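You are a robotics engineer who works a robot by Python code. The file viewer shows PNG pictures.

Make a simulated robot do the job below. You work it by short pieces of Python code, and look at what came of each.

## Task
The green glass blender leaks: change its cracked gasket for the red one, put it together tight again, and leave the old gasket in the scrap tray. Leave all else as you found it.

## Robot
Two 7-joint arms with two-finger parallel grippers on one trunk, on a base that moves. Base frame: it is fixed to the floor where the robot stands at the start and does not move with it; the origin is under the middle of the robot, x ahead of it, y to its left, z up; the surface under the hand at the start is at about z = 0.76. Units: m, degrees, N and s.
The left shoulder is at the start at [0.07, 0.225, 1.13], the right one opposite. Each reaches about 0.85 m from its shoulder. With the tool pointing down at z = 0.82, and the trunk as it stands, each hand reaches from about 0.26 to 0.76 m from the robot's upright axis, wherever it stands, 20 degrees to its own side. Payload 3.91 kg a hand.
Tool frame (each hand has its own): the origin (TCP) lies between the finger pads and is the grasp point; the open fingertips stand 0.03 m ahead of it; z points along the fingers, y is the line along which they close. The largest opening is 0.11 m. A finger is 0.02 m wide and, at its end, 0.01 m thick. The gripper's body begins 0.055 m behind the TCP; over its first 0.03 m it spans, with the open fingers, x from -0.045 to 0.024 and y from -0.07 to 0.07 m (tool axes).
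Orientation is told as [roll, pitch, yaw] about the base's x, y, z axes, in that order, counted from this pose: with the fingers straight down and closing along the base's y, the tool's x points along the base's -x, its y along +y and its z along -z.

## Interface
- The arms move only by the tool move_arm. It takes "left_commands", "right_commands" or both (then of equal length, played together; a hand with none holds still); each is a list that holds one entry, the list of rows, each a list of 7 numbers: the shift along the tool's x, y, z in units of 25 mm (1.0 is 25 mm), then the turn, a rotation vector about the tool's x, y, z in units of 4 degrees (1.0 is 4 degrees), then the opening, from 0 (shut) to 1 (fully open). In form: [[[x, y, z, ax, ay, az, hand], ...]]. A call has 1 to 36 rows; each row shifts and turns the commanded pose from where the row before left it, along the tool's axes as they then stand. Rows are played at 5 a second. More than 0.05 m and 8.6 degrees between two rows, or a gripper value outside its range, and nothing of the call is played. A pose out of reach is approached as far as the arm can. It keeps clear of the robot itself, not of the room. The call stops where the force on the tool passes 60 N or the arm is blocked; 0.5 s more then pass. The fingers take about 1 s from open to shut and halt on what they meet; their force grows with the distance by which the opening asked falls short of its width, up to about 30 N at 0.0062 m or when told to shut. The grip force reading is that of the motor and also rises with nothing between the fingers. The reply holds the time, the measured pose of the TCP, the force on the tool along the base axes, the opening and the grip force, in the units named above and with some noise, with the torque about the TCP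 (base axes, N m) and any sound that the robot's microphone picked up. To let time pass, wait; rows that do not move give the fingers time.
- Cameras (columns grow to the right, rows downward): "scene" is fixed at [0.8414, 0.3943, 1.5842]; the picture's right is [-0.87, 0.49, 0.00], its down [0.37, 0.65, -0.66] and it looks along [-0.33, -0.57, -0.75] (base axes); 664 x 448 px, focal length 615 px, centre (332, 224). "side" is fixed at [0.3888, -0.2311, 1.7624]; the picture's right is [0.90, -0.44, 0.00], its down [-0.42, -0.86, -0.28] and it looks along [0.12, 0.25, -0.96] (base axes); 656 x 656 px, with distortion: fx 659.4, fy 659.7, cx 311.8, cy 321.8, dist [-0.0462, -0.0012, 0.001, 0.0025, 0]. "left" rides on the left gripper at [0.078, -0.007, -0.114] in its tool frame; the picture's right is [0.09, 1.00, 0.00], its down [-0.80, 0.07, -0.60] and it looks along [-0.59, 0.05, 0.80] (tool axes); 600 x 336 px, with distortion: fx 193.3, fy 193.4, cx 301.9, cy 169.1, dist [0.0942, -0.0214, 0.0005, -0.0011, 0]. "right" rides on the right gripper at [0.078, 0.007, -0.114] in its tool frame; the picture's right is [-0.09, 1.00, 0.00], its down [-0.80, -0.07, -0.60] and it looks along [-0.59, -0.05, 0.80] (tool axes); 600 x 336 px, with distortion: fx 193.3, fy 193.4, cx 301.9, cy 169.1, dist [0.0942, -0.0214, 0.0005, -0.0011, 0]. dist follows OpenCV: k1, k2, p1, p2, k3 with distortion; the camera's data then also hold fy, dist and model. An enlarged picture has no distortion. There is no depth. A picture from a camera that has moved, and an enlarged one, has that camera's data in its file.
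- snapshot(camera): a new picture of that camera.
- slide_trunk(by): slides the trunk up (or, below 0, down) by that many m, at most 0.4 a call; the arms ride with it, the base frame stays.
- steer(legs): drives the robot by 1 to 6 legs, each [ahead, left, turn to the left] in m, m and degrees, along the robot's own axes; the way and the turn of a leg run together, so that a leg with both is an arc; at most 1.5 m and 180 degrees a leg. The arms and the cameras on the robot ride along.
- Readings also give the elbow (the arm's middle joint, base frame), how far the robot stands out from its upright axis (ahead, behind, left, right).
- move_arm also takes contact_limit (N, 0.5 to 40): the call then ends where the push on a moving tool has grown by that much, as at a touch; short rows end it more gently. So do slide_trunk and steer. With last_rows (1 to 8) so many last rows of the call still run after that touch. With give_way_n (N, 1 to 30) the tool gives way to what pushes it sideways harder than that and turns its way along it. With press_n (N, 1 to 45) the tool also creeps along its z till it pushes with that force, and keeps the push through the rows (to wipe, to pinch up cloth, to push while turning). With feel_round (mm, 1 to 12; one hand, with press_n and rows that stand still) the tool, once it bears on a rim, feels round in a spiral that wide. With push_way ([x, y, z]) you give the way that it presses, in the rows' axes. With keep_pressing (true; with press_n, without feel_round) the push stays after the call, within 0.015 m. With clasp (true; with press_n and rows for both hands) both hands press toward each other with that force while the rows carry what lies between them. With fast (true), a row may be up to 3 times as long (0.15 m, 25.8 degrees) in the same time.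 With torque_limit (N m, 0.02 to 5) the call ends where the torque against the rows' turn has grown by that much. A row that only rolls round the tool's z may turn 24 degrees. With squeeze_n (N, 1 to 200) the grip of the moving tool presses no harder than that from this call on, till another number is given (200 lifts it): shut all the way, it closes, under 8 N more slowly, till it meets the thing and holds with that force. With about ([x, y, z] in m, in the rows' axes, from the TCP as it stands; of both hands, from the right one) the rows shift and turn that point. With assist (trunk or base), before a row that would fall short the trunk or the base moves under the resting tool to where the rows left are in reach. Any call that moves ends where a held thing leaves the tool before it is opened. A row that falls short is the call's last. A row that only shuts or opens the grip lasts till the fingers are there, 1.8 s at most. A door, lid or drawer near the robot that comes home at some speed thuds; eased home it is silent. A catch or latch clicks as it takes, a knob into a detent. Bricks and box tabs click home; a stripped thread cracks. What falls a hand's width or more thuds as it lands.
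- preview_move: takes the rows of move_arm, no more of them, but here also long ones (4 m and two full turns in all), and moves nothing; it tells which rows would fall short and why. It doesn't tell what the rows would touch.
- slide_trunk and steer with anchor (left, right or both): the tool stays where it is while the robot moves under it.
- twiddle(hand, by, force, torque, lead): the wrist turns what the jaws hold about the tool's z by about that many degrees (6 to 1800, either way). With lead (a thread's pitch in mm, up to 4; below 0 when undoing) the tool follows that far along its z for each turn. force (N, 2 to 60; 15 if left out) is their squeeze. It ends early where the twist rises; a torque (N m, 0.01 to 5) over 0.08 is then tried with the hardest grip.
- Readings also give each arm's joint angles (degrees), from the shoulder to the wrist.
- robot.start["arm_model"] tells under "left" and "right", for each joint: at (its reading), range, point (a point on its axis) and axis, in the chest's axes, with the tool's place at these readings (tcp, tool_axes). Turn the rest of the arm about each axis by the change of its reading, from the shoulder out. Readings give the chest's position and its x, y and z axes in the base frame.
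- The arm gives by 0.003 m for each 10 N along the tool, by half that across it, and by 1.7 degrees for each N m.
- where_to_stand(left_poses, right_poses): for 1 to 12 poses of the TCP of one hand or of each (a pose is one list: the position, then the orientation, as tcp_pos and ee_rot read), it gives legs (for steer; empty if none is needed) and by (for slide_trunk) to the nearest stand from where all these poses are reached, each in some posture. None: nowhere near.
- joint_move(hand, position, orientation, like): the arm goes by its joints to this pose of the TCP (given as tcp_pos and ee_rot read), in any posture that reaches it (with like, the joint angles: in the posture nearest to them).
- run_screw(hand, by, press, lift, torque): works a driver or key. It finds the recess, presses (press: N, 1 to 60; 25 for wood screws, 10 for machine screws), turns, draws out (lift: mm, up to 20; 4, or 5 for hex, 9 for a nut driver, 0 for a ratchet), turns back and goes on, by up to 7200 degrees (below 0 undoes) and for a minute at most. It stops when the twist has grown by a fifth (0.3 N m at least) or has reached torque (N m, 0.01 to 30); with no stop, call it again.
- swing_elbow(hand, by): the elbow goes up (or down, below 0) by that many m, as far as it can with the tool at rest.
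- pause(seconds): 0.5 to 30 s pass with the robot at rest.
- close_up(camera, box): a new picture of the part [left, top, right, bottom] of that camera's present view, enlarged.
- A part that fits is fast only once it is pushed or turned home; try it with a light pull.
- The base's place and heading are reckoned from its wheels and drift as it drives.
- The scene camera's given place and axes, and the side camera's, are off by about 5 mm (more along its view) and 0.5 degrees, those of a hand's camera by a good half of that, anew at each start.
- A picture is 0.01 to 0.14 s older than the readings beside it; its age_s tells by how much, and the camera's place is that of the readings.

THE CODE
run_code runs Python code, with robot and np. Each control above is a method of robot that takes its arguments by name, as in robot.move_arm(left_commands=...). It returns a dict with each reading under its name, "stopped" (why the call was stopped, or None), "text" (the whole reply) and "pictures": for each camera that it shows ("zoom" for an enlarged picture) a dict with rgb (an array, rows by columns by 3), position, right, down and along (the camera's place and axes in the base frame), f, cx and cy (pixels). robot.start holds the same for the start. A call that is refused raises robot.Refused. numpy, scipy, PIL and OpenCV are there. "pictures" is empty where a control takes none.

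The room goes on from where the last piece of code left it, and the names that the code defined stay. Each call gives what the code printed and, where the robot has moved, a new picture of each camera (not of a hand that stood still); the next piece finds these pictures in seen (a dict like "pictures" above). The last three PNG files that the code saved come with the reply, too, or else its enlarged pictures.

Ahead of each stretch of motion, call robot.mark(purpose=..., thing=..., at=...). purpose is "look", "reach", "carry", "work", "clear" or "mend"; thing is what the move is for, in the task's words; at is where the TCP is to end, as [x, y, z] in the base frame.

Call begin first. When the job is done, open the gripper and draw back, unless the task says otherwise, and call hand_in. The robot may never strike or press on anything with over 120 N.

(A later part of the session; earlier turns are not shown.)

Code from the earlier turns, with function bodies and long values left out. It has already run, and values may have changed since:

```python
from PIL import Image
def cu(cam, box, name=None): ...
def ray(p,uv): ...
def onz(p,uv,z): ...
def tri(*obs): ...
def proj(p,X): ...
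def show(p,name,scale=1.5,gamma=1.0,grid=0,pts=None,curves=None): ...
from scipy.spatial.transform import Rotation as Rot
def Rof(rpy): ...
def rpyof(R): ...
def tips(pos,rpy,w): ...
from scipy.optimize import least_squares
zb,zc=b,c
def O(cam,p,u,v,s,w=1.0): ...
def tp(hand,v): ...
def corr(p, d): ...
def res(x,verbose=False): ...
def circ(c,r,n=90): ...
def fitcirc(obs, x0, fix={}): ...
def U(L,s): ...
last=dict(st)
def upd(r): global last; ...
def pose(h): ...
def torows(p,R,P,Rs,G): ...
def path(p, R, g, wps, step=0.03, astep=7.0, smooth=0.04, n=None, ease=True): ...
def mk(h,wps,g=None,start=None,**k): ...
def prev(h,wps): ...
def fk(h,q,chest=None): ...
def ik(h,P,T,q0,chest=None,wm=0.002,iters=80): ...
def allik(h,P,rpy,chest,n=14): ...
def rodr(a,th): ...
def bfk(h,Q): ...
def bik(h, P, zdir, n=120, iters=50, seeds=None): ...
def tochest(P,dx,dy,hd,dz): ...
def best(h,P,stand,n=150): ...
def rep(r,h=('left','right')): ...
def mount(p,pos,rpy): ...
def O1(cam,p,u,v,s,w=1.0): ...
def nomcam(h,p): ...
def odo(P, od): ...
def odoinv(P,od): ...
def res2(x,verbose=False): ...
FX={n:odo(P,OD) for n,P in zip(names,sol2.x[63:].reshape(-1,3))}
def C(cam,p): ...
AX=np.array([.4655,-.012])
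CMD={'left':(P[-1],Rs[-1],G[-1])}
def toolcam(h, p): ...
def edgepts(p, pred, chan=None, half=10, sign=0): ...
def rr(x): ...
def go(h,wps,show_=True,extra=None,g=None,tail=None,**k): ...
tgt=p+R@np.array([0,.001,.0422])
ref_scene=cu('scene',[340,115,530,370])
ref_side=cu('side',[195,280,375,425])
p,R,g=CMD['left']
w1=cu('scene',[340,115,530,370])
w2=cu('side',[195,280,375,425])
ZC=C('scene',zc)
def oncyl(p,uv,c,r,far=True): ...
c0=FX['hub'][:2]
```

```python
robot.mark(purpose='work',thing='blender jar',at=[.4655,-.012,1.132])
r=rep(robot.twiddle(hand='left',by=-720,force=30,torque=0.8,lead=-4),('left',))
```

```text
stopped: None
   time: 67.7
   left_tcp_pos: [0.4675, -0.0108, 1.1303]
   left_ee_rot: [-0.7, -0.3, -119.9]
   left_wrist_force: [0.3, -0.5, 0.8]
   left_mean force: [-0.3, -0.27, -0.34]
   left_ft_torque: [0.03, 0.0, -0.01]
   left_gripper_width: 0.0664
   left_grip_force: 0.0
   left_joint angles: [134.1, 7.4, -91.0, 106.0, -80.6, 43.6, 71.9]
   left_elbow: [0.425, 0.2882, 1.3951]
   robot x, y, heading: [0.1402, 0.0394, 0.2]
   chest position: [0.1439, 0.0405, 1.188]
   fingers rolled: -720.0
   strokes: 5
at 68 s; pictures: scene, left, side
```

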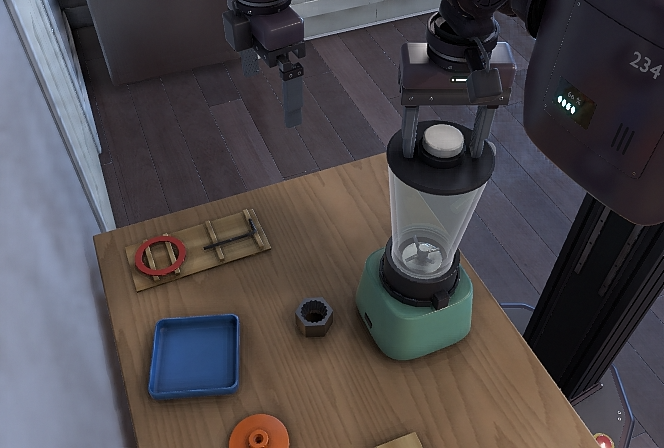

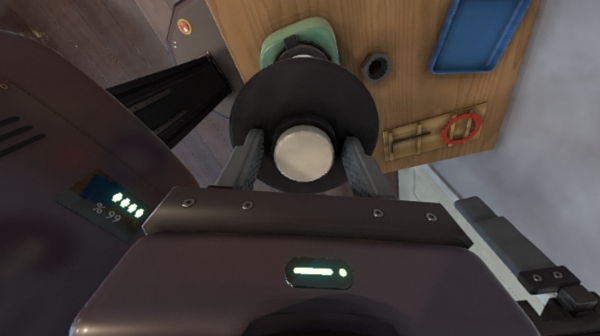

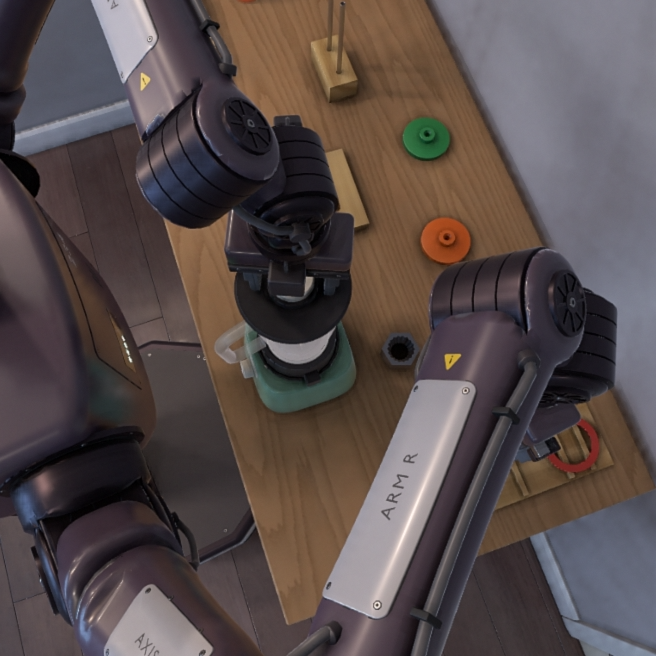

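```python
print(r['text'])
w3=cu('scene',[340,115,530,370])
Image.fromarray(np.hstack([w1['rgb'],w3['rgb']])).save('a.png')
v3=cu('scene',[380,50,530,190]);v4=cu('side',[225,230,365,370])
def capcs(c,z): return [circ([*c,z],.0205),circ([*c,z-.0125],.0265),circ([*c,z-.026],.0265)]
show(C('scene',v3),'b.png',2,.7,pts=tips(last['left_tcp_pos'],last['left_ee_rot'],.0664),curves=capcs(AX,1.1162+.008))
v5=cu('scene',[385,225,465,290]);show(v5,'c.png',2,.6)
```

```text
time: 67.7
left_tcp_pos: [0.4675, -0.0108, 1.1303]
left_ee_rot: [-0.7, -0.3, -119.9]
left_wrist_force: [0.3, -0.5, 0.8]
left_mean force: [-0.3, -0.27, -0.34]
left_ft_torque: [0.03, 0.0, -0.01]
left_gripper_width: 0.0664
left_grip_force: 0.0
left_joint angles: [134.1, 7.4, -91.0, 106.0, -80.6, 43.6, 71.9]
left_elbow: [0.425, 0.2882, 1.3951]
right_tcp_pos: [0.5897, -0.2061, 1.1262]
right_ee_rot: [0.1, 0.1, 0.1]
right_wrist_force: [-0.6, -0.2, 0.4]
right_mean force: [-0.02, 0.06, -0.01]
right_ft_torque: [-0.02, 0.03, 0.01]
right_gripper_width: 0.11
right_grip_force: 0.0
right_joint angles: [-20.7, 145.2, 35.0, 108.3, -70.5, 47.2, 144.6]
right_elbow: [0.3157, -0.3437, 1.4206]
trunk travel left (down, up): [-0.684, 0.256]
robot x, y, heading: [0.1402, 0.0394, 0.2]
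stands out: [0.5, 0.265, 0.297, 0.468]
chest position: [0.1439, 0.0405, 1.188]
chest axes: [[1.0, 0.0042, -0.0034], [-0.0042, 1.0, 0.0012], [0.0034, -0.0012, 1.0]]
fingers rolled: -720.0
strokes: 5
at 68 s; pictures: a.png, b.png, c.png
```

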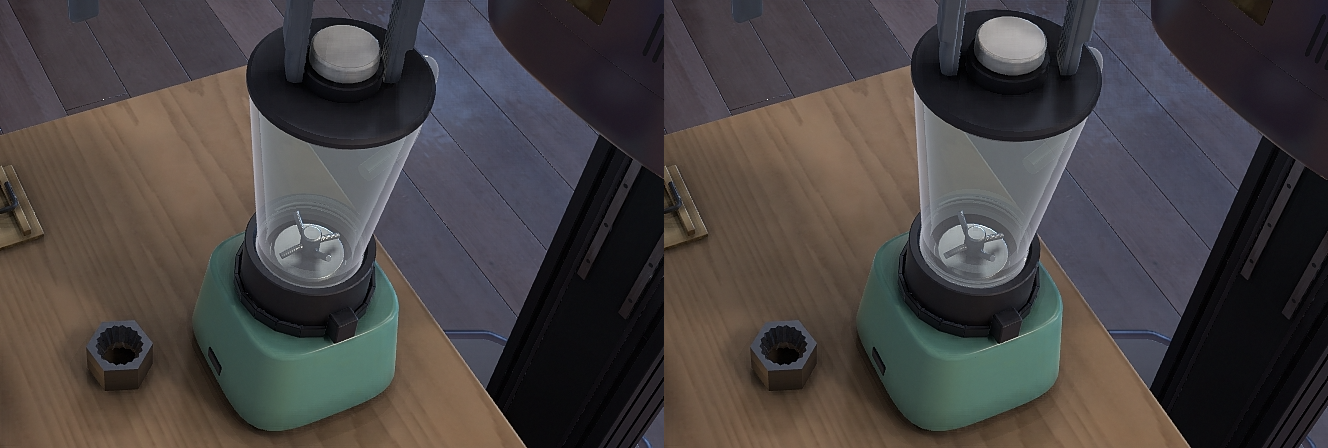

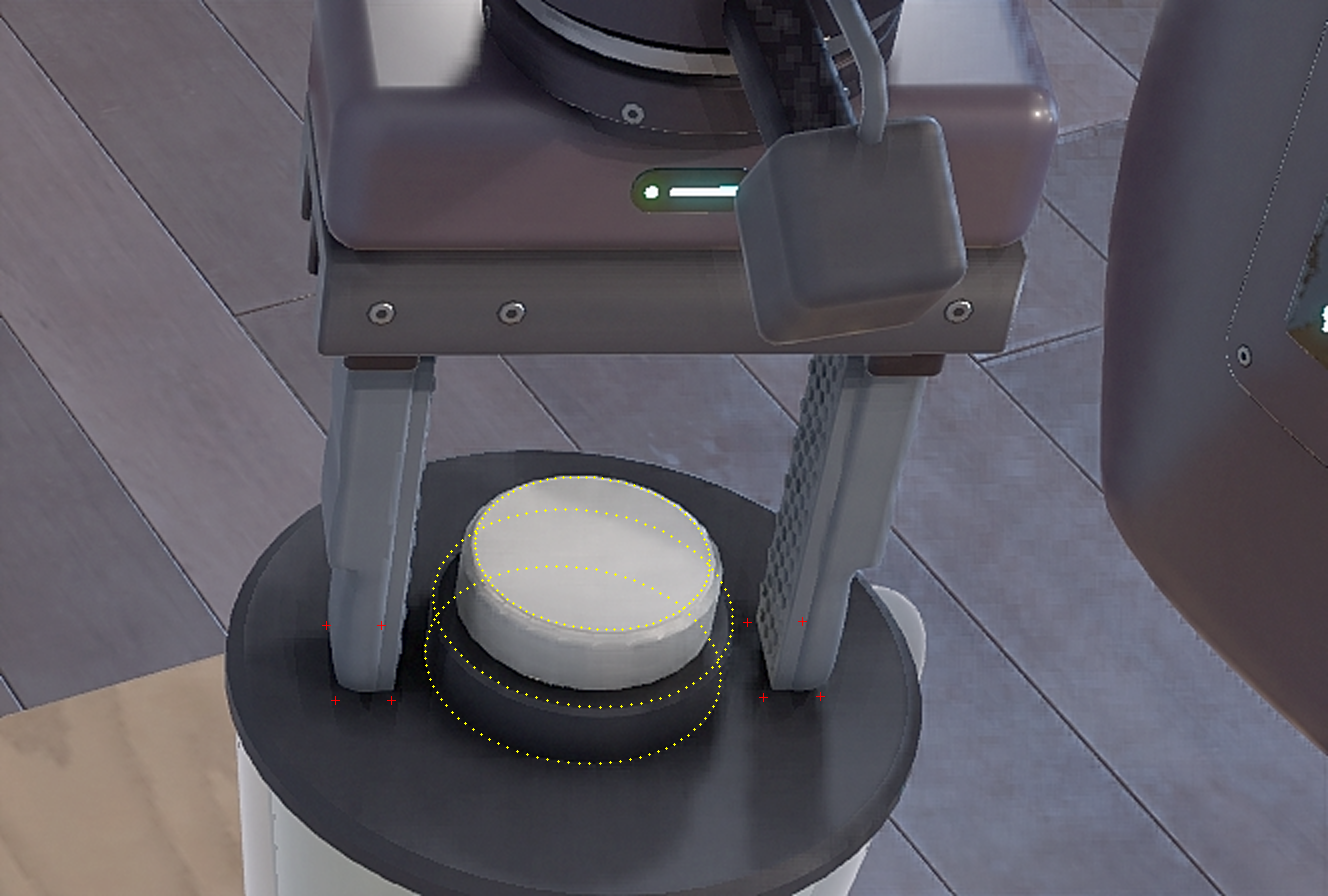

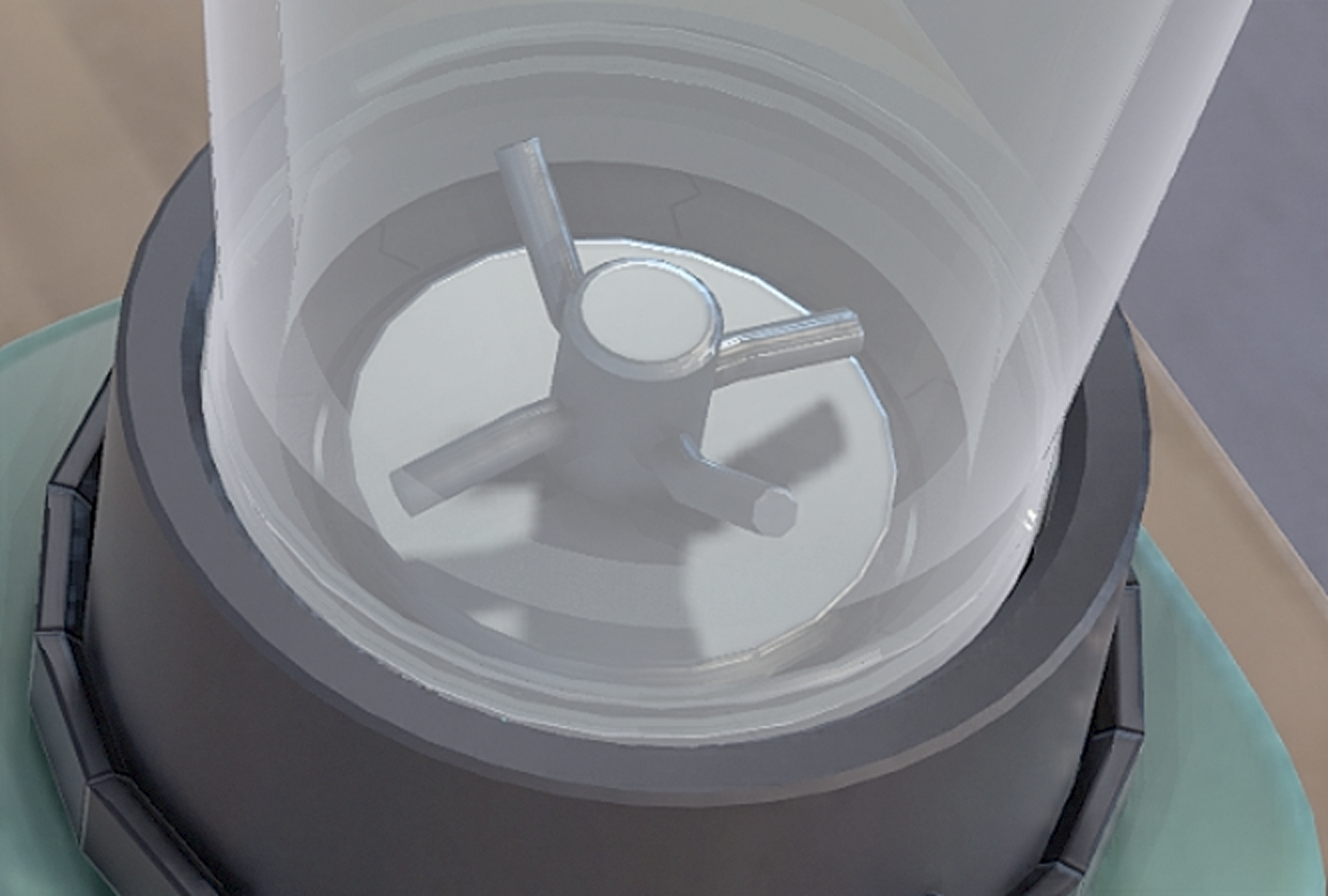

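```python
def capfit(zguess,wz=1.0,name='a.png'):
    v=cu('left',[215,70,395,220]);T=toolcam('left',v)
    x=np.array([0,0,zguess,.0226])
    for it in range(2):
        pr=proj(T,circ([x[0],x[1],x[2]+.003],.0226,60));E=edgepts(v,pr,half=14 if it==0 else 9,sign=-1)
        def rr(x):
            return np.r_[[min(np.linalg.norm(onz(T,uv,x[2]+dz)[:2]-x[:2])-x[3] for dz in(.0015,.006,.0125)) for uv in E],(x[2]-zguess)*wz]
        s=least_squares(rr,x,x_scale=.001,loss='cauchy',f_scale=.0002);x=s.x
    print('cap in tool',(x*1e3).round(1),'mad',round(np.median(np.abs(s.fun))*1e3,2))
    show(T,name,2,.7,curves=[circ([x[0],x[1],x[2]+.0015],x[3]),circ([x[0],x[1],x[2]+.0125],x[3]),circ([x[0],x[1],x[2]+.026],.0265)])
    return x
xc=capfit(1.1305-1.123)
```

```text
cap in tool [-1.   0.1  7.5 22.7] mad 0.1
at 68 s; pictures: a.png
```

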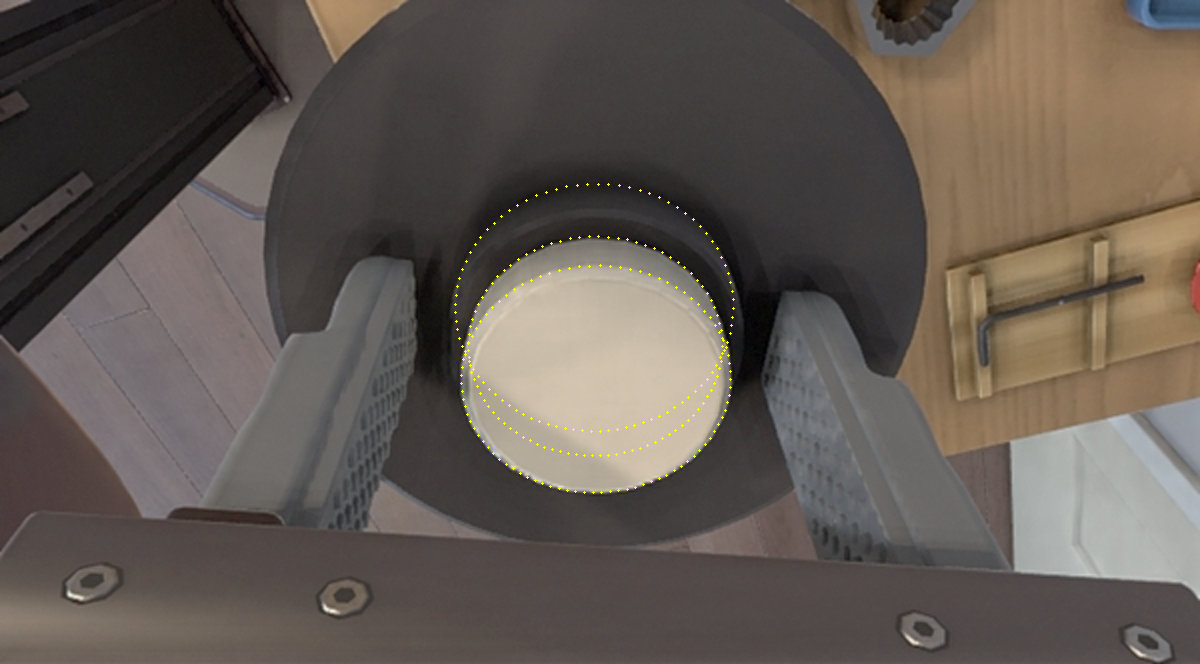

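```python
robot.mark(purpose='carry',thing='blender jar',at=[.4665,-.0115,1.139])
p,R=pose('left');R2=Rof([-.2,-.15,-119.9])
p1=p+R@np.array([-.001,0,.0003])
P=[p1,p1,p1]+[p1+[0,0,z] for z in(.002,.005,.008,.008,.008,.008)];Rs=[R2]*9;G=[.56]+[0]*8
r=rep(robot.move_arm(left_commands=[torows(p,R,P,Rs,G)]),('left',))
CMD['left']=(P[-1],R2,0);P_FREE=p1.copy()
w4=cu('scene',[340,115,530,370])
Image.fromarray(np.hstack([w3['rgb'],w4['rgb']])).save('a.png')
```

```text
stopped: None
   time: 69.8
   left_tcp_pos: [0.4667, -0.0118, 1.1369]
   left_ee_rot: [0.0, -0.2, -119.9]
   left_wrist_force: [-0.3, -0.3, -11.2]
   left_mean force: [0.04, -0.13, -10.47]
   left_ft_torque: [-0.01, -0.09, 0.01]
   left_gripper_width: 0.0525
   left_grip_force: 30.3
   left_joint angles: [139.5, 7.4, -95.1, 106.8, -74.3, 47.0, 74.0]
   left_elbow: [0.4074, 0.2867, 1.4159]
   left joints allow a turn about the tool's z of: [270.0, -100.0]
   robot x, y, heading: [0.1402, 0.0394, 0.2]
   chest position: [0.1457, 0.0413, 1.189]
at 70 s; pictures: scene, left, side, a.png
```

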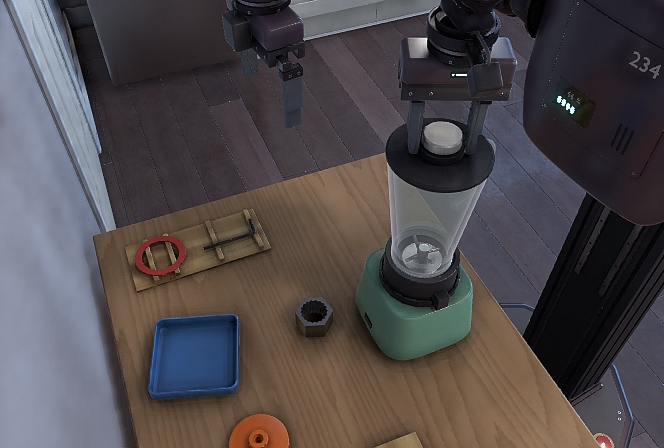

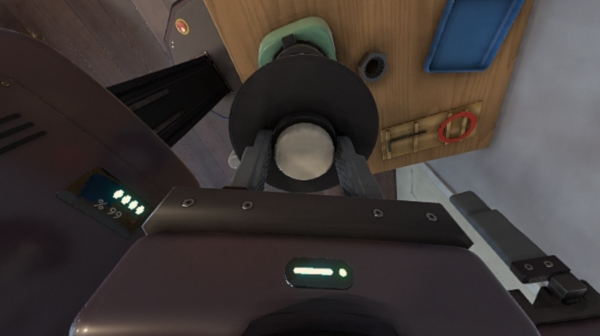

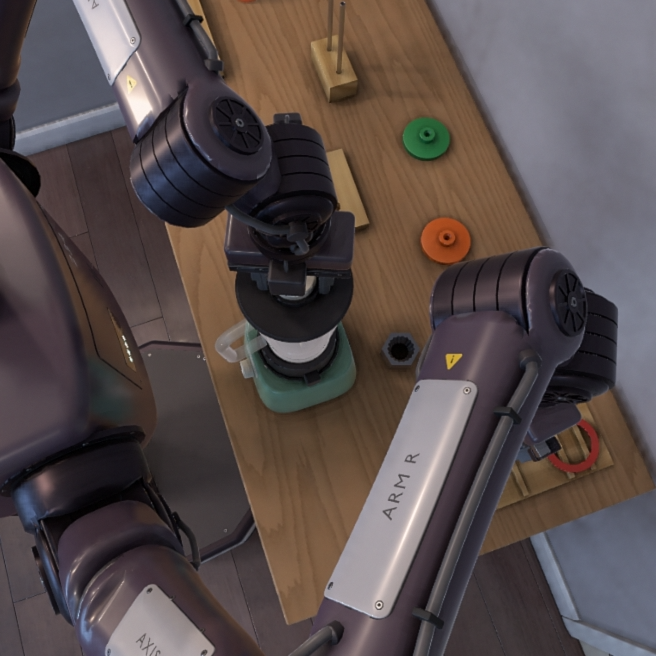

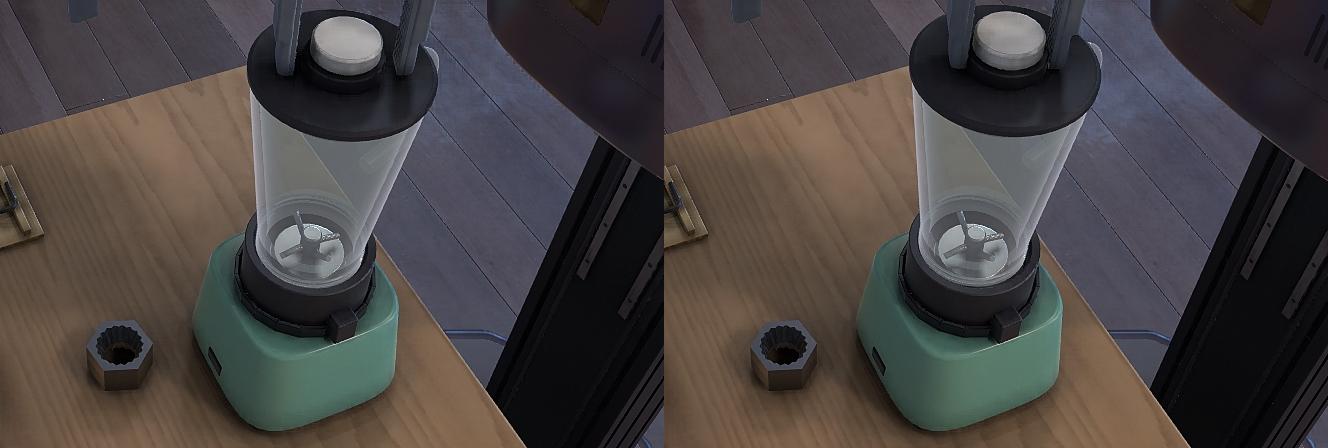

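```python
xc0=capfit(.0075,name='b.png')
p,R,g=CMD['left'];P_LIFT=p.copy();R_LIFT=R.copy()
wps=[(p+[0,0,.05],None,0),([.49,.21,1.19],None,0)]
P,Rs,G=path(p,R,0,wps,step=.018,smooth=.015)
rows=torows(p,R,P,Rs,G);print(len(rows),np.round(P[:7],3))
t=robot.preview_move(left_commands=[rows])['text'];print(t)
if t.startswith('every'):
    robot.mark(purpose='carry',thing='blender jar',at=[.49,.21,1.19])
    r=rep(robot.move_arm(left_commands=[rows]),('left',));CMD['left']=(P[-1],Rs[-1],0)
    xc1=capfit(.0075,name='b.png')
    u1=cu('scene',[385,225,465,290]);show(u1,'a.png',2,.7)
    u2=cu('side',[245,295,355,405]);show(u2,'c.png',1.5,.7)
```

```text
cap in tool [ 0.7  0.2  7.5 22.5] mad 0.19
19 [[ 0.467 -0.012  1.146]
 [ 0.467 -0.012  1.161]
 [ 0.467 -0.011  1.176]
 [ 0.468 -0.005  1.186]
 [ 0.469  0.008  1.188]
 [ 0.471  0.023  1.188]
 [ 0.472  0.038  1.188]]
every row is in reach
stopped: None
   time: 74.6
   left_tcp_pos: [0.4874, 0.2107, 1.1901]
   left_ee_rot: [0.0, -0.3, -119.9]
   left_wrist_force: [-0.2, 0.0, -10.2]
   left_ft_torque: [-0.02, -0.07, -0.04]
   left_gripper_width: 0.0525
   left_grip_force: 29.5
   left_joint angles: [166.5, 37.3, -123.7, 120.6, -80.3, 58.1, 40.0]
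   left_elbow: [0.2808, 0.4361, 1.4264]
   left joints allow a turn about the tool's z of: [210.0, -130.0]
   robot x, y, heading: [0.1402, 0.0394, 0.2]
   chest position: [0.1452, 0.0414, 1.1896]
cap in tool [ 0.6  0.3  7.5 22.4] mad 0.21
at 75 s; pictures: scene, left, side, b.png, a.png, c.png
```

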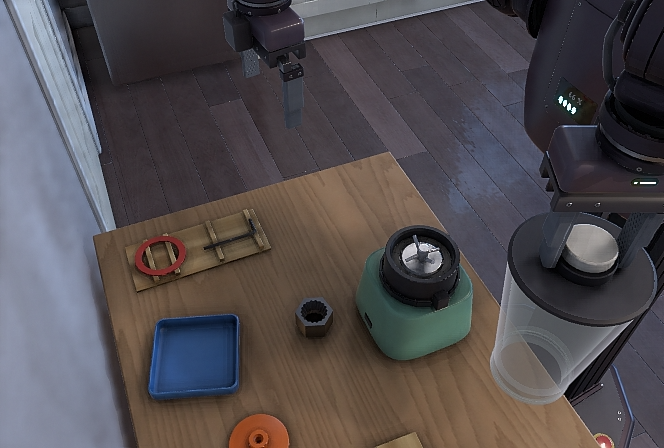

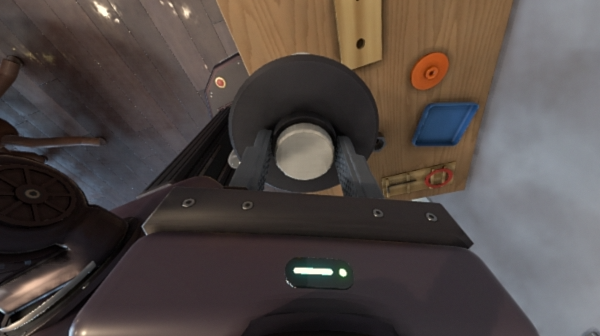

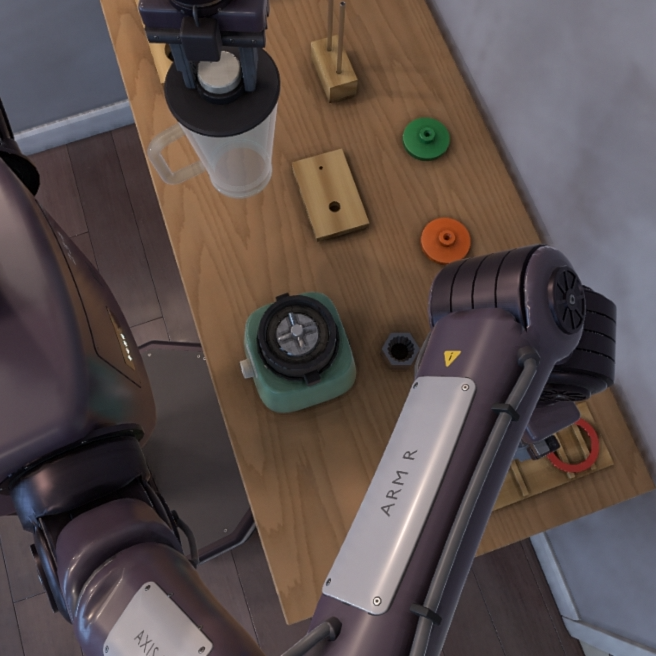

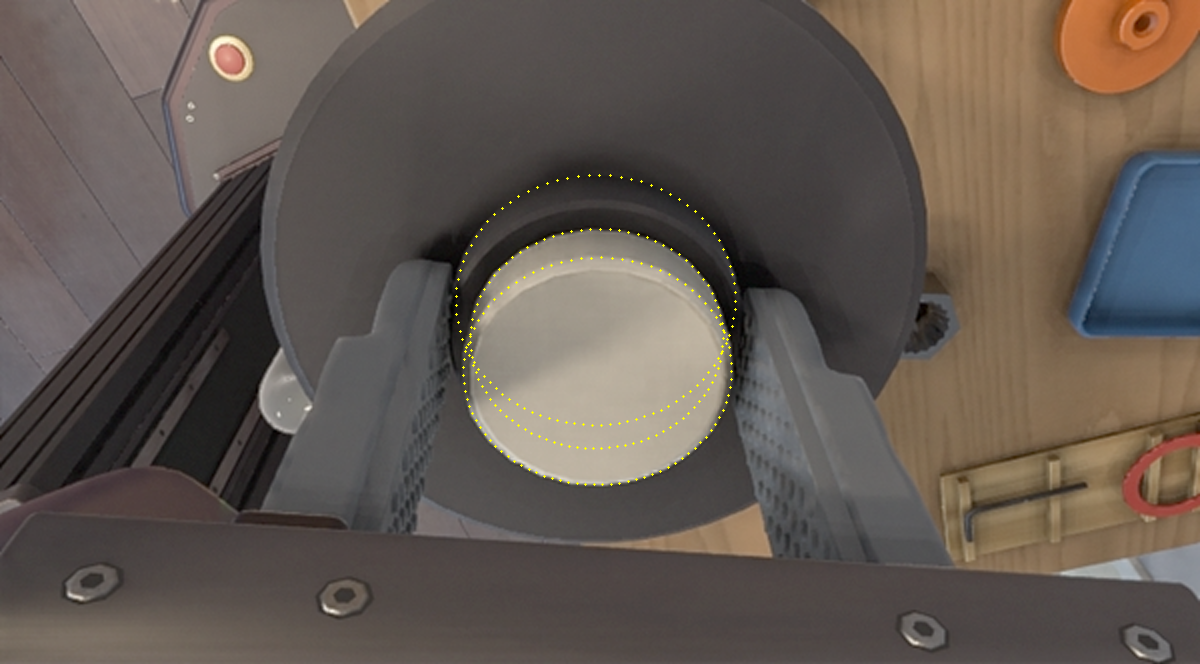

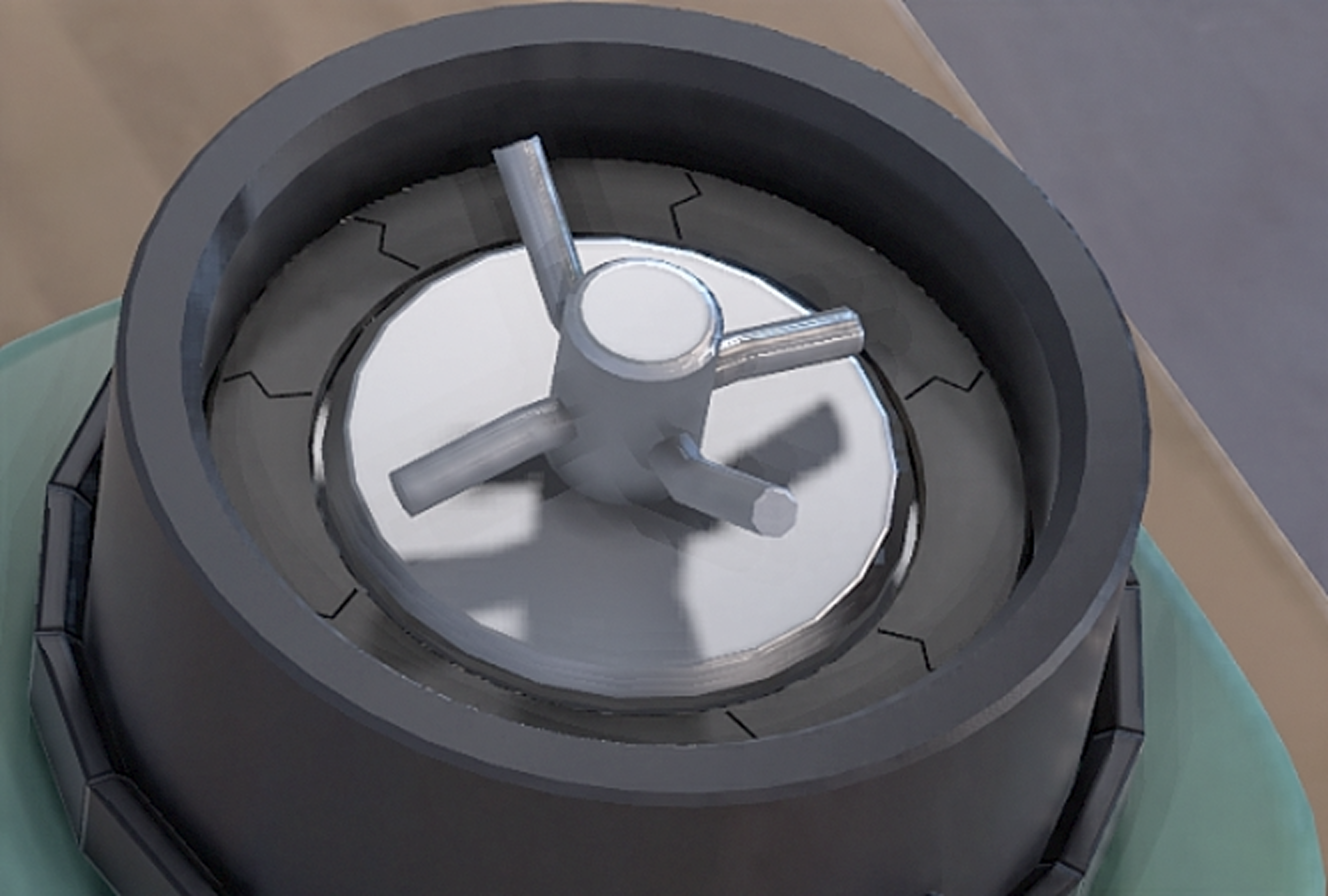

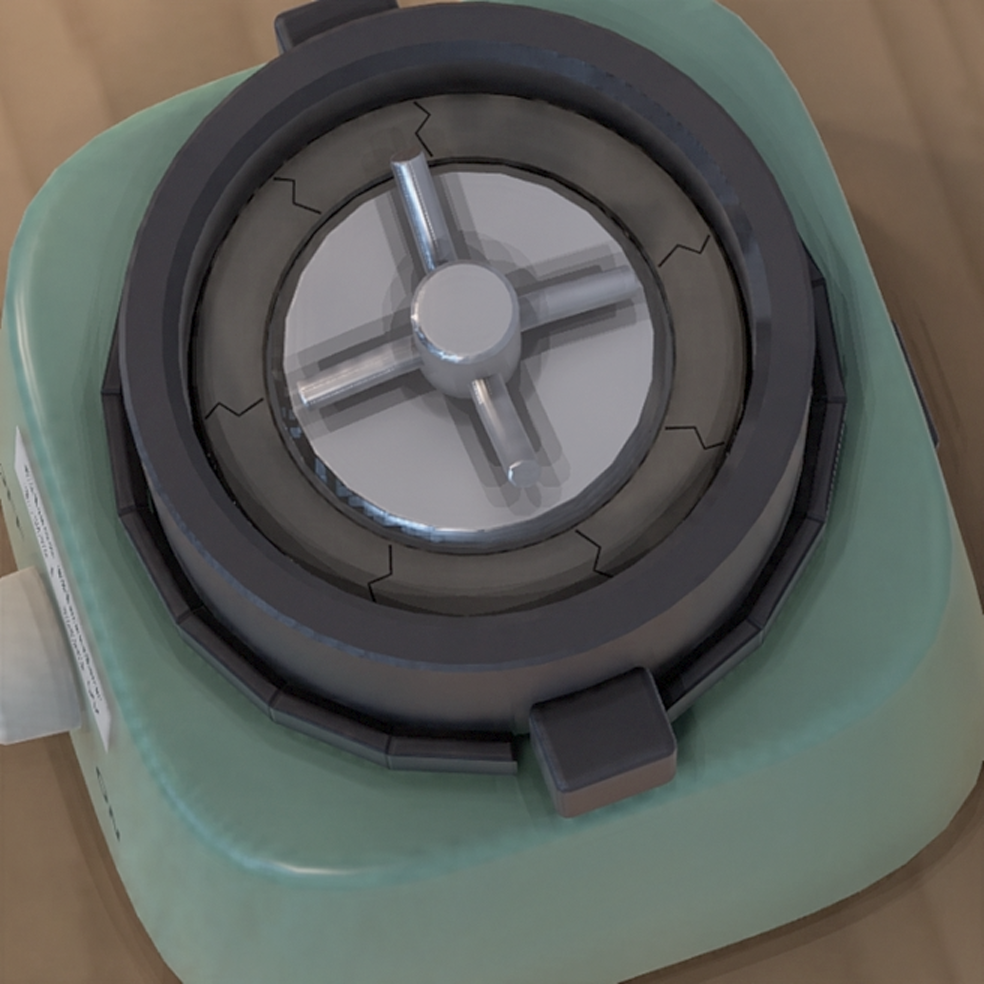

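```python
U1=C('scene',u1);U2=C('side',u2)
def T2(a,b): return tri((U1,U([a],2)[0]),(U2,U([b],1.5)[0]))
for n,a,b in [('hub',(645,310),(464,312)),('A',(517,145),(524,472)),('B',(774,510),(407,157)),('C',(855,332),(298,397)),('D',(402,492),(637,287))]: print(n,T2(a,b))
ck=np.array([T2(a,b)[0] for a,b in [((680,238),(390,546)),((418,268),(577,531)),((312,395),(665,428)),((906,398),(263,398)),((877,632),(321,212)),((727,712),(432,155)),((356,590),(659,266))]]);print(ck)
s=least_squares(lambda x:np.linalg.norm(ck[:,:2]-x[:2],axis=1)-x[2],[.465,-.013,.03]);print(s.x,s.fun)
print('hub',fitcirc([(U1,U([(581,305),(645,261),(710,315),(648,361)],2)),(U2,U([(417,312),(464,266),(512,312),(464,357)],1.5))],[.465,-.013,.925,.007]))
print('plate',fitcirc([(U1,U([(350,420),(590,240),(895,470),(780,292),(420,292),(820,622)],2)),(U2,U([(284,350),(470,171),(654,350),(470,527),(340,222),(600,222)],1.5))],[.465,-.013,.903,.027]))
print('collar',fitcirc([(U1,U([(127,370),(1140,420),(690,793),(590,3)],2)),(U2,U([(128,340),(808,340),(470,662),(470,2)],1.5))],[.465,-.013,.914,.05]))
print('collar in',fitcirc([(U1,U([(182,350),(1086,430),(680,745),(600,41)],2)),(U2,U([(168,335),(771,335),(470,616),(470,41)],1.5))],[.465,-.013,.914,.045]))
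print('gasket out',fitcirc([(U1,U([(208,420),(600,158),(1028,520),(350,220),(880,250)],2)),(U2,U([(194,360),(470,94),(747,360)],1.5))],[.465,-.013,.9,.042]))
```

```text
hub (array([ 0.4654, -0.0124,  0.9261]), [0.0002, 0.0002])
A (array([ 0.463 , -0.0376,  0.9243]), [0.0002, 0.0002])
B (array([0.4682, 0.0133, 0.9243]), [0.0001, 0.0001])
C (array([ 0.4392, -0.0093,  0.9099]), [0.0003, 0.0003])
D (array([ 0.4914, -0.0156,  0.9099]), [0.0005, 0.0005])
[[ 0.4423 -0.0338  0.9011]
 [ 0.4683 -0.0439  0.9013]
 [ 0.4872 -0.0354  0.9012]
 [ 0.4349 -0.0048  0.9014]
 [ 0.4552  0.0178  0.9011]
 [ 0.4741  0.0185  0.9014]
 [ 0.4974 -0.0123  0.9013]]
[ 0.46566455 -0.01218819  0.03175351] [ 7.37248019e-05  6.76261322e-05 -9.02237755e-05 -1.14246122e-04
  8.07176383e-06  7.29157719e-05 -1.78685725e-05]
hub (array([ 0.4655, -0.0123,  0.9261,  0.0067]), array([-0.2, -0.2, -0.4, -0.3,  0.4,  0.3,  0.2,  0.2]))
plate (array([ 0.4658, -0.012 ,  0.9043,  0.0277]), array([-0.2,  0. , -0.3, -0.1,  0.3,  0.2,  0.1, -0. , -0. , -0. ,  0.1,
        0. ]))
collar (array([ 0.466 , -0.0119,  0.9155,  0.0506]), array([ 0. , -0.2,  0. ,  0. ,  0. , -0.2,  0.2,  0.2]))
collar in (array([ 0.4662, -0.0118,  0.9161,  0.0447]), array([ 0.3,  0.2,  0.4,  0.3, -0. , -0.1, -0.6, -0.6]))
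gasket out (array([ 0.4656, -0.0124,  0.9005,  0.0416]), array([ 0. ,  0. , -0.2, -0.3,  0.3,  0.1, -0. ,  0.2]))
at 75 s; pictures: none, as the robot has not moved
```

```python
chest=np.array([.1448,.0408,1.1892])
qR=np.array(last['right_joint angles'])
seed=[126,20,-113,127,-62,22,0]
for nm,P_,yaw in [('hubup',[.4656,-.0123,1.0],83),('mid',[.49,-.12,1.05],83),('mid2',[.52,-.2,1.06],60),('spot',[.56,-.19,.79],83),('tray',[.78,-.11,.80],83),('red',[.77,-.308,.80],83)]:
    q,e,m,el=ik('right',np.array(P_),Rof([0,0,yaw]),seed,chest);print(nm,q.round(0),round(e,4),round(m),el.round(2))
    if nm in('hubup','mid','mid2'):
        for t in np.linspace(0,1,9):
            p,R,pts,_=fk('right',qR+(q-qR)*t,chest);print('     ',p.round(2),R[:,2].round(2),'wrist',pts[5].round(2),'elbow',pts[3].round(2))
```

```text
hubup [ 128.   24. -109.  129.  -66.   25.  112.] 0.0 15 [ 0.44 -0.29  1.36]
      [ 0.58 -0.21  1.13] [ 0.01 -0.   -1.  ] wrist [ 0.58 -0.21  1.32] elbow [ 0.31 -0.35  1.42]
      [ 0.57 -0.3   1.14] [ 0.14  0.15 -0.98] wrist [ 0.54 -0.33  1.33] elbow [ 0.24 -0.41  1.39]
      [ 0.55 -0.32  1.12] [ 0.23  0.35 -0.91] wrist [ 0.51 -0.39  1.29] elbow [ 0.19 -0.46  1.32]
      [ 0.55 -0.28  1.08] [ 0.24  0.56 -0.79] wrist [ 0.51 -0.39  1.23] elbow [ 0.2  -0.48  1.24]
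      [ 0.56 -0.19  1.07] [ 0.14  0.71 -0.69] wrist [ 0.53 -0.33  1.2 ] elbow [ 0.25 -0.48  1.18]
      [ 0.55 -0.09  1.07] [-0.02  0.74 -0.67] wrist [ 0.55 -0.23  1.2 ] elbow [ 0.33 -0.46  1.16]
      [ 0.5  -0.    1.07] [-0.16  0.63 -0.76] wrist [ 0.53 -0.12  1.21] elbow [ 0.4  -0.42  1.2 ]
      [0.47 0.02 1.04] [-0.16  0.36 -0.92] wrist [ 0.5  -0.04  1.21] elbow [ 0.44 -0.36  1.27]
      [ 0.47 -0.01  1.  ] [ 0. -0. -1.] wrist [ 0.47 -0.01  1.19] elbow [ 0.44 -0.29  1.36]
mid [ 140.   45. -117.  132.  -74.   32.   91.] 0.0 10 [ 0.36 -0.38  1.36]
      [ 0.58 -0.21  1.13] [ 0.01 -0.   -1.  ] wrist [ 0.58 -0.21  1.32] elbow [ 0.31 -0.35  1.42]
      [ 0.56 -0.3   1.15] [ 0.13  0.11 -0.99] wrist [ 0.53 -0.32  1.34] elbow [ 0.23 -0.4   1.4 ]
      [ 0.53 -0.34  1.13] [ 0.22  0.28 -0.93] wrist [ 0.49 -0.39  1.31] elbow [ 0.18 -0.44  1.34]
      [ 0.53 -0.32  1.1 ] [ 0.24  0.48 -0.85] wrist [ 0.48 -0.41  1.26] elbow [ 0.17 -0.47  1.27]
      [ 0.53 -0.25  1.08] [ 0.17  0.63 -0.76] wrist [ 0.5  -0.37  1.22] elbow [ 0.21 -0.48  1.21]
      [ 0.53 -0.17  1.08] [ 0.04  0.67 -0.74] wrist [ 0.52 -0.29  1.22] elbow [ 0.27 -0.48  1.19]
      [ 0.51 -0.1   1.07] [-0.08  0.57 -0.82] wrist [ 0.53 -0.21  1.23] elbow [ 0.33 -0.46  1.22]
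      [ 0.49 -0.08  1.06] [-0.1   0.33 -0.94] wrist [ 0.51 -0.15  1.24] elbow [ 0.37 -0.43  1.28]
      [ 0.49 -0.12  1.05] [ 0. -0. -1.] wrist [ 0.49 -0.12  1.24] elbow [ 0.36 -0.38  1.36]
mid2 [ 146.   54. -128.  126.  -82.   31.   93.] 0.0 2 [ 0.33 -0.42  1.34]
      [ 0.58 -0.21  1.13] [ 0.01 -0.   -1.  ] wrist [ 0.58 -0.21  1.32] elbow [ 0.31 -0.35  1.42]
      [ 0.56 -0.31  1.16] [ 0.13  0.08 -0.99] wrist [ 0.53 -0.33  1.35] elbow [ 0.23 -0.4   1.4 ]
      [ 0.53 -0.36  1.14] [ 0.22  0.23 -0.95] wrist [ 0.48 -0.41  1.32] elbow [ 0.17 -0.44  1.35]
      [ 0.52 -0.35  1.1 ] [ 0.25  0.41 -0.88] wrist [ 0.47 -0.43  1.27] elbow [ 0.16 -0.47  1.28]
      [ 0.52 -0.3   1.07] [ 0.19  0.56 -0.8 ] wrist [ 0.49 -0.41  1.22] elbow [ 0.18 -0.48  1.22]
      [ 0.53 -0.23  1.06] [ 0.08  0.61 -0.79] wrist [ 0.52 -0.34  1.21] elbow [ 0.24 -0.48  1.19]
      [ 0.53 -0.17  1.05] [-0.03  0.53 -0.85] wrist [ 0.53 -0.27  1.21] elbow [ 0.29 -0.47  1.21]
      [ 0.52 -0.16  1.05] [-0.06  0.31 -0.95] wrist [ 0.53 -0.22  1.23] elbow [ 0.33 -0.45  1.27]
      [ 0.52 -0.2   1.06] [ 0. -0. -1.] wrist [ 0.52 -0.2   1.25] elbow [ 0.33 -0.42  1.34]
spot [  83.   52. -109.  106.  -68.  -10.   60.] 0.0 16 [ 0.41 -0.41  1.16]
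tray [  83.    2. -118.   26.  -70.   21.   37.] 0.0 14 [ 0.51 -0.17  1.14]
red [  82.   22. -114.   27.  -70.   20.   17.] 0.0 14 [ 0.49 -0.28  1.14]
at 75 s; pictures: none, as the robot has not moved
```

```python
tg=[.467,-.035,1.01]
q,e,m,el=ik('right',np.array(tg),Rof([0,0,83.2]),seed,chest);print(q.round(0),e,m)
robot.mark(purpose='reach',thing='blade unit with the cracked gasket',at=[.4656,-.0123,.9475])
r=rep(robot.joint_move(hand='right',position=tg,orientation=[0,0,83.2],like=[float(x) for x in q]))
CMD['right']=(np.array(tg),Rof([0,0,83.2]),1.0)
```

```text
[ 130.   29. -110.  132.  -67.   26.  109.] 2.692096886912102e-16 12.38020868085411
stopped: None
   time: 81.1
   left_tcp_pos: [0.4869, 0.2123, 1.193]
   left_ee_rot: [-0.1, -0.5, -119.7]
   left_wrist_force: [0.1, 0.2, -0.4]
   left_ft_torque: [0.01, 0.01, -0.03]
   left_gripper_width: 0.0525
   left_grip_force: 29.5
   left_joint angles: [166.9, 36.8, -124.2, 120.1, -80.4, 58.7, 39.4]
   left_elbow: [0.2748, 0.4361, 1.4285]
   right_tcp_pos: [0.4679, -0.0345, 1.0104]
   right_ee_rot: [0.1, 0.2, 83.4]
   right_wrist_force: [-0.5, 0.8, 0.6]
   right_ft_torque: [-0.02, -0.03, 0.01]
   right_gripper_width: 0.11
   right_grip_force: 0.0
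   right_joint angles: [129.4, 29.6, -108.8, 132.4, -68.1, 26.0, 109.0]
   right_elbow: [0.4248, -0.3131, 1.3541]
   robot x, y, heading: [0.1402, 0.0394, 0.2]
   chest position: [0.1438, 0.0424, 1.1891]
   heard: pop, thud
at 81 s; pictures: scene, right, side
```

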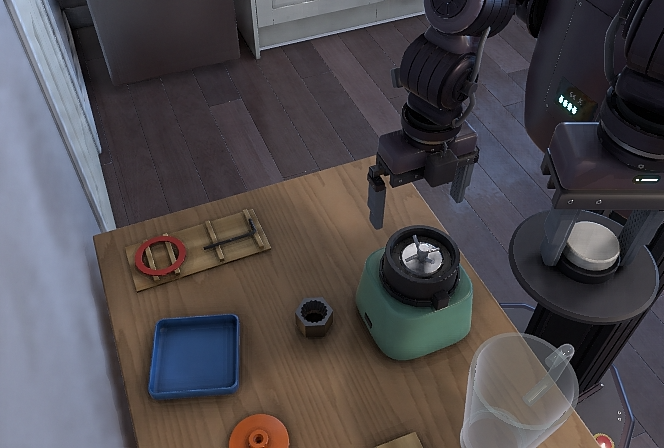

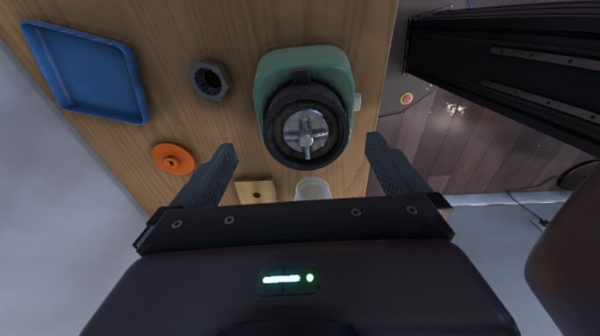

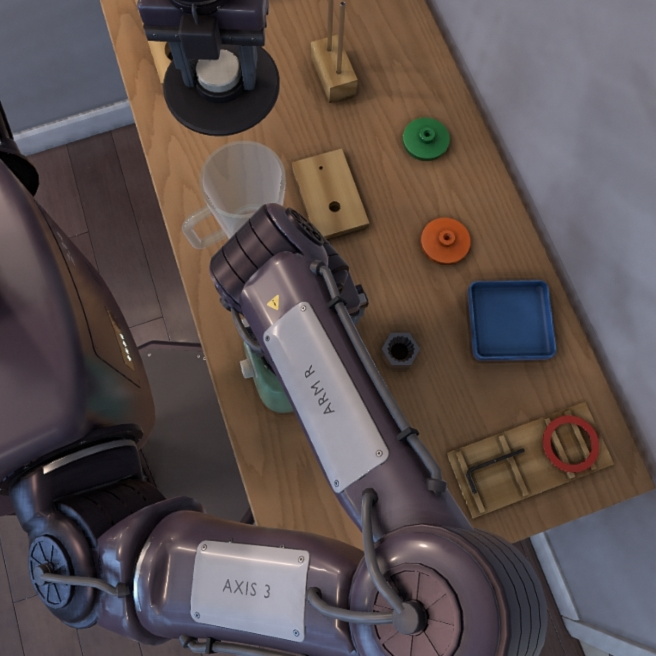

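```python
j1=cu('scene',[440,300,620,448]);show(j1,'a.png',2,.8)
j2=cu('side',[150,110,320,280]);show(j2,'b.png',1.5,.8)
j3=cu('right',[270,160,360,215]);show(j3,'c.png',2,.8)
```

```text
at 81 s; pictures: a.png, b.png, c.png
```

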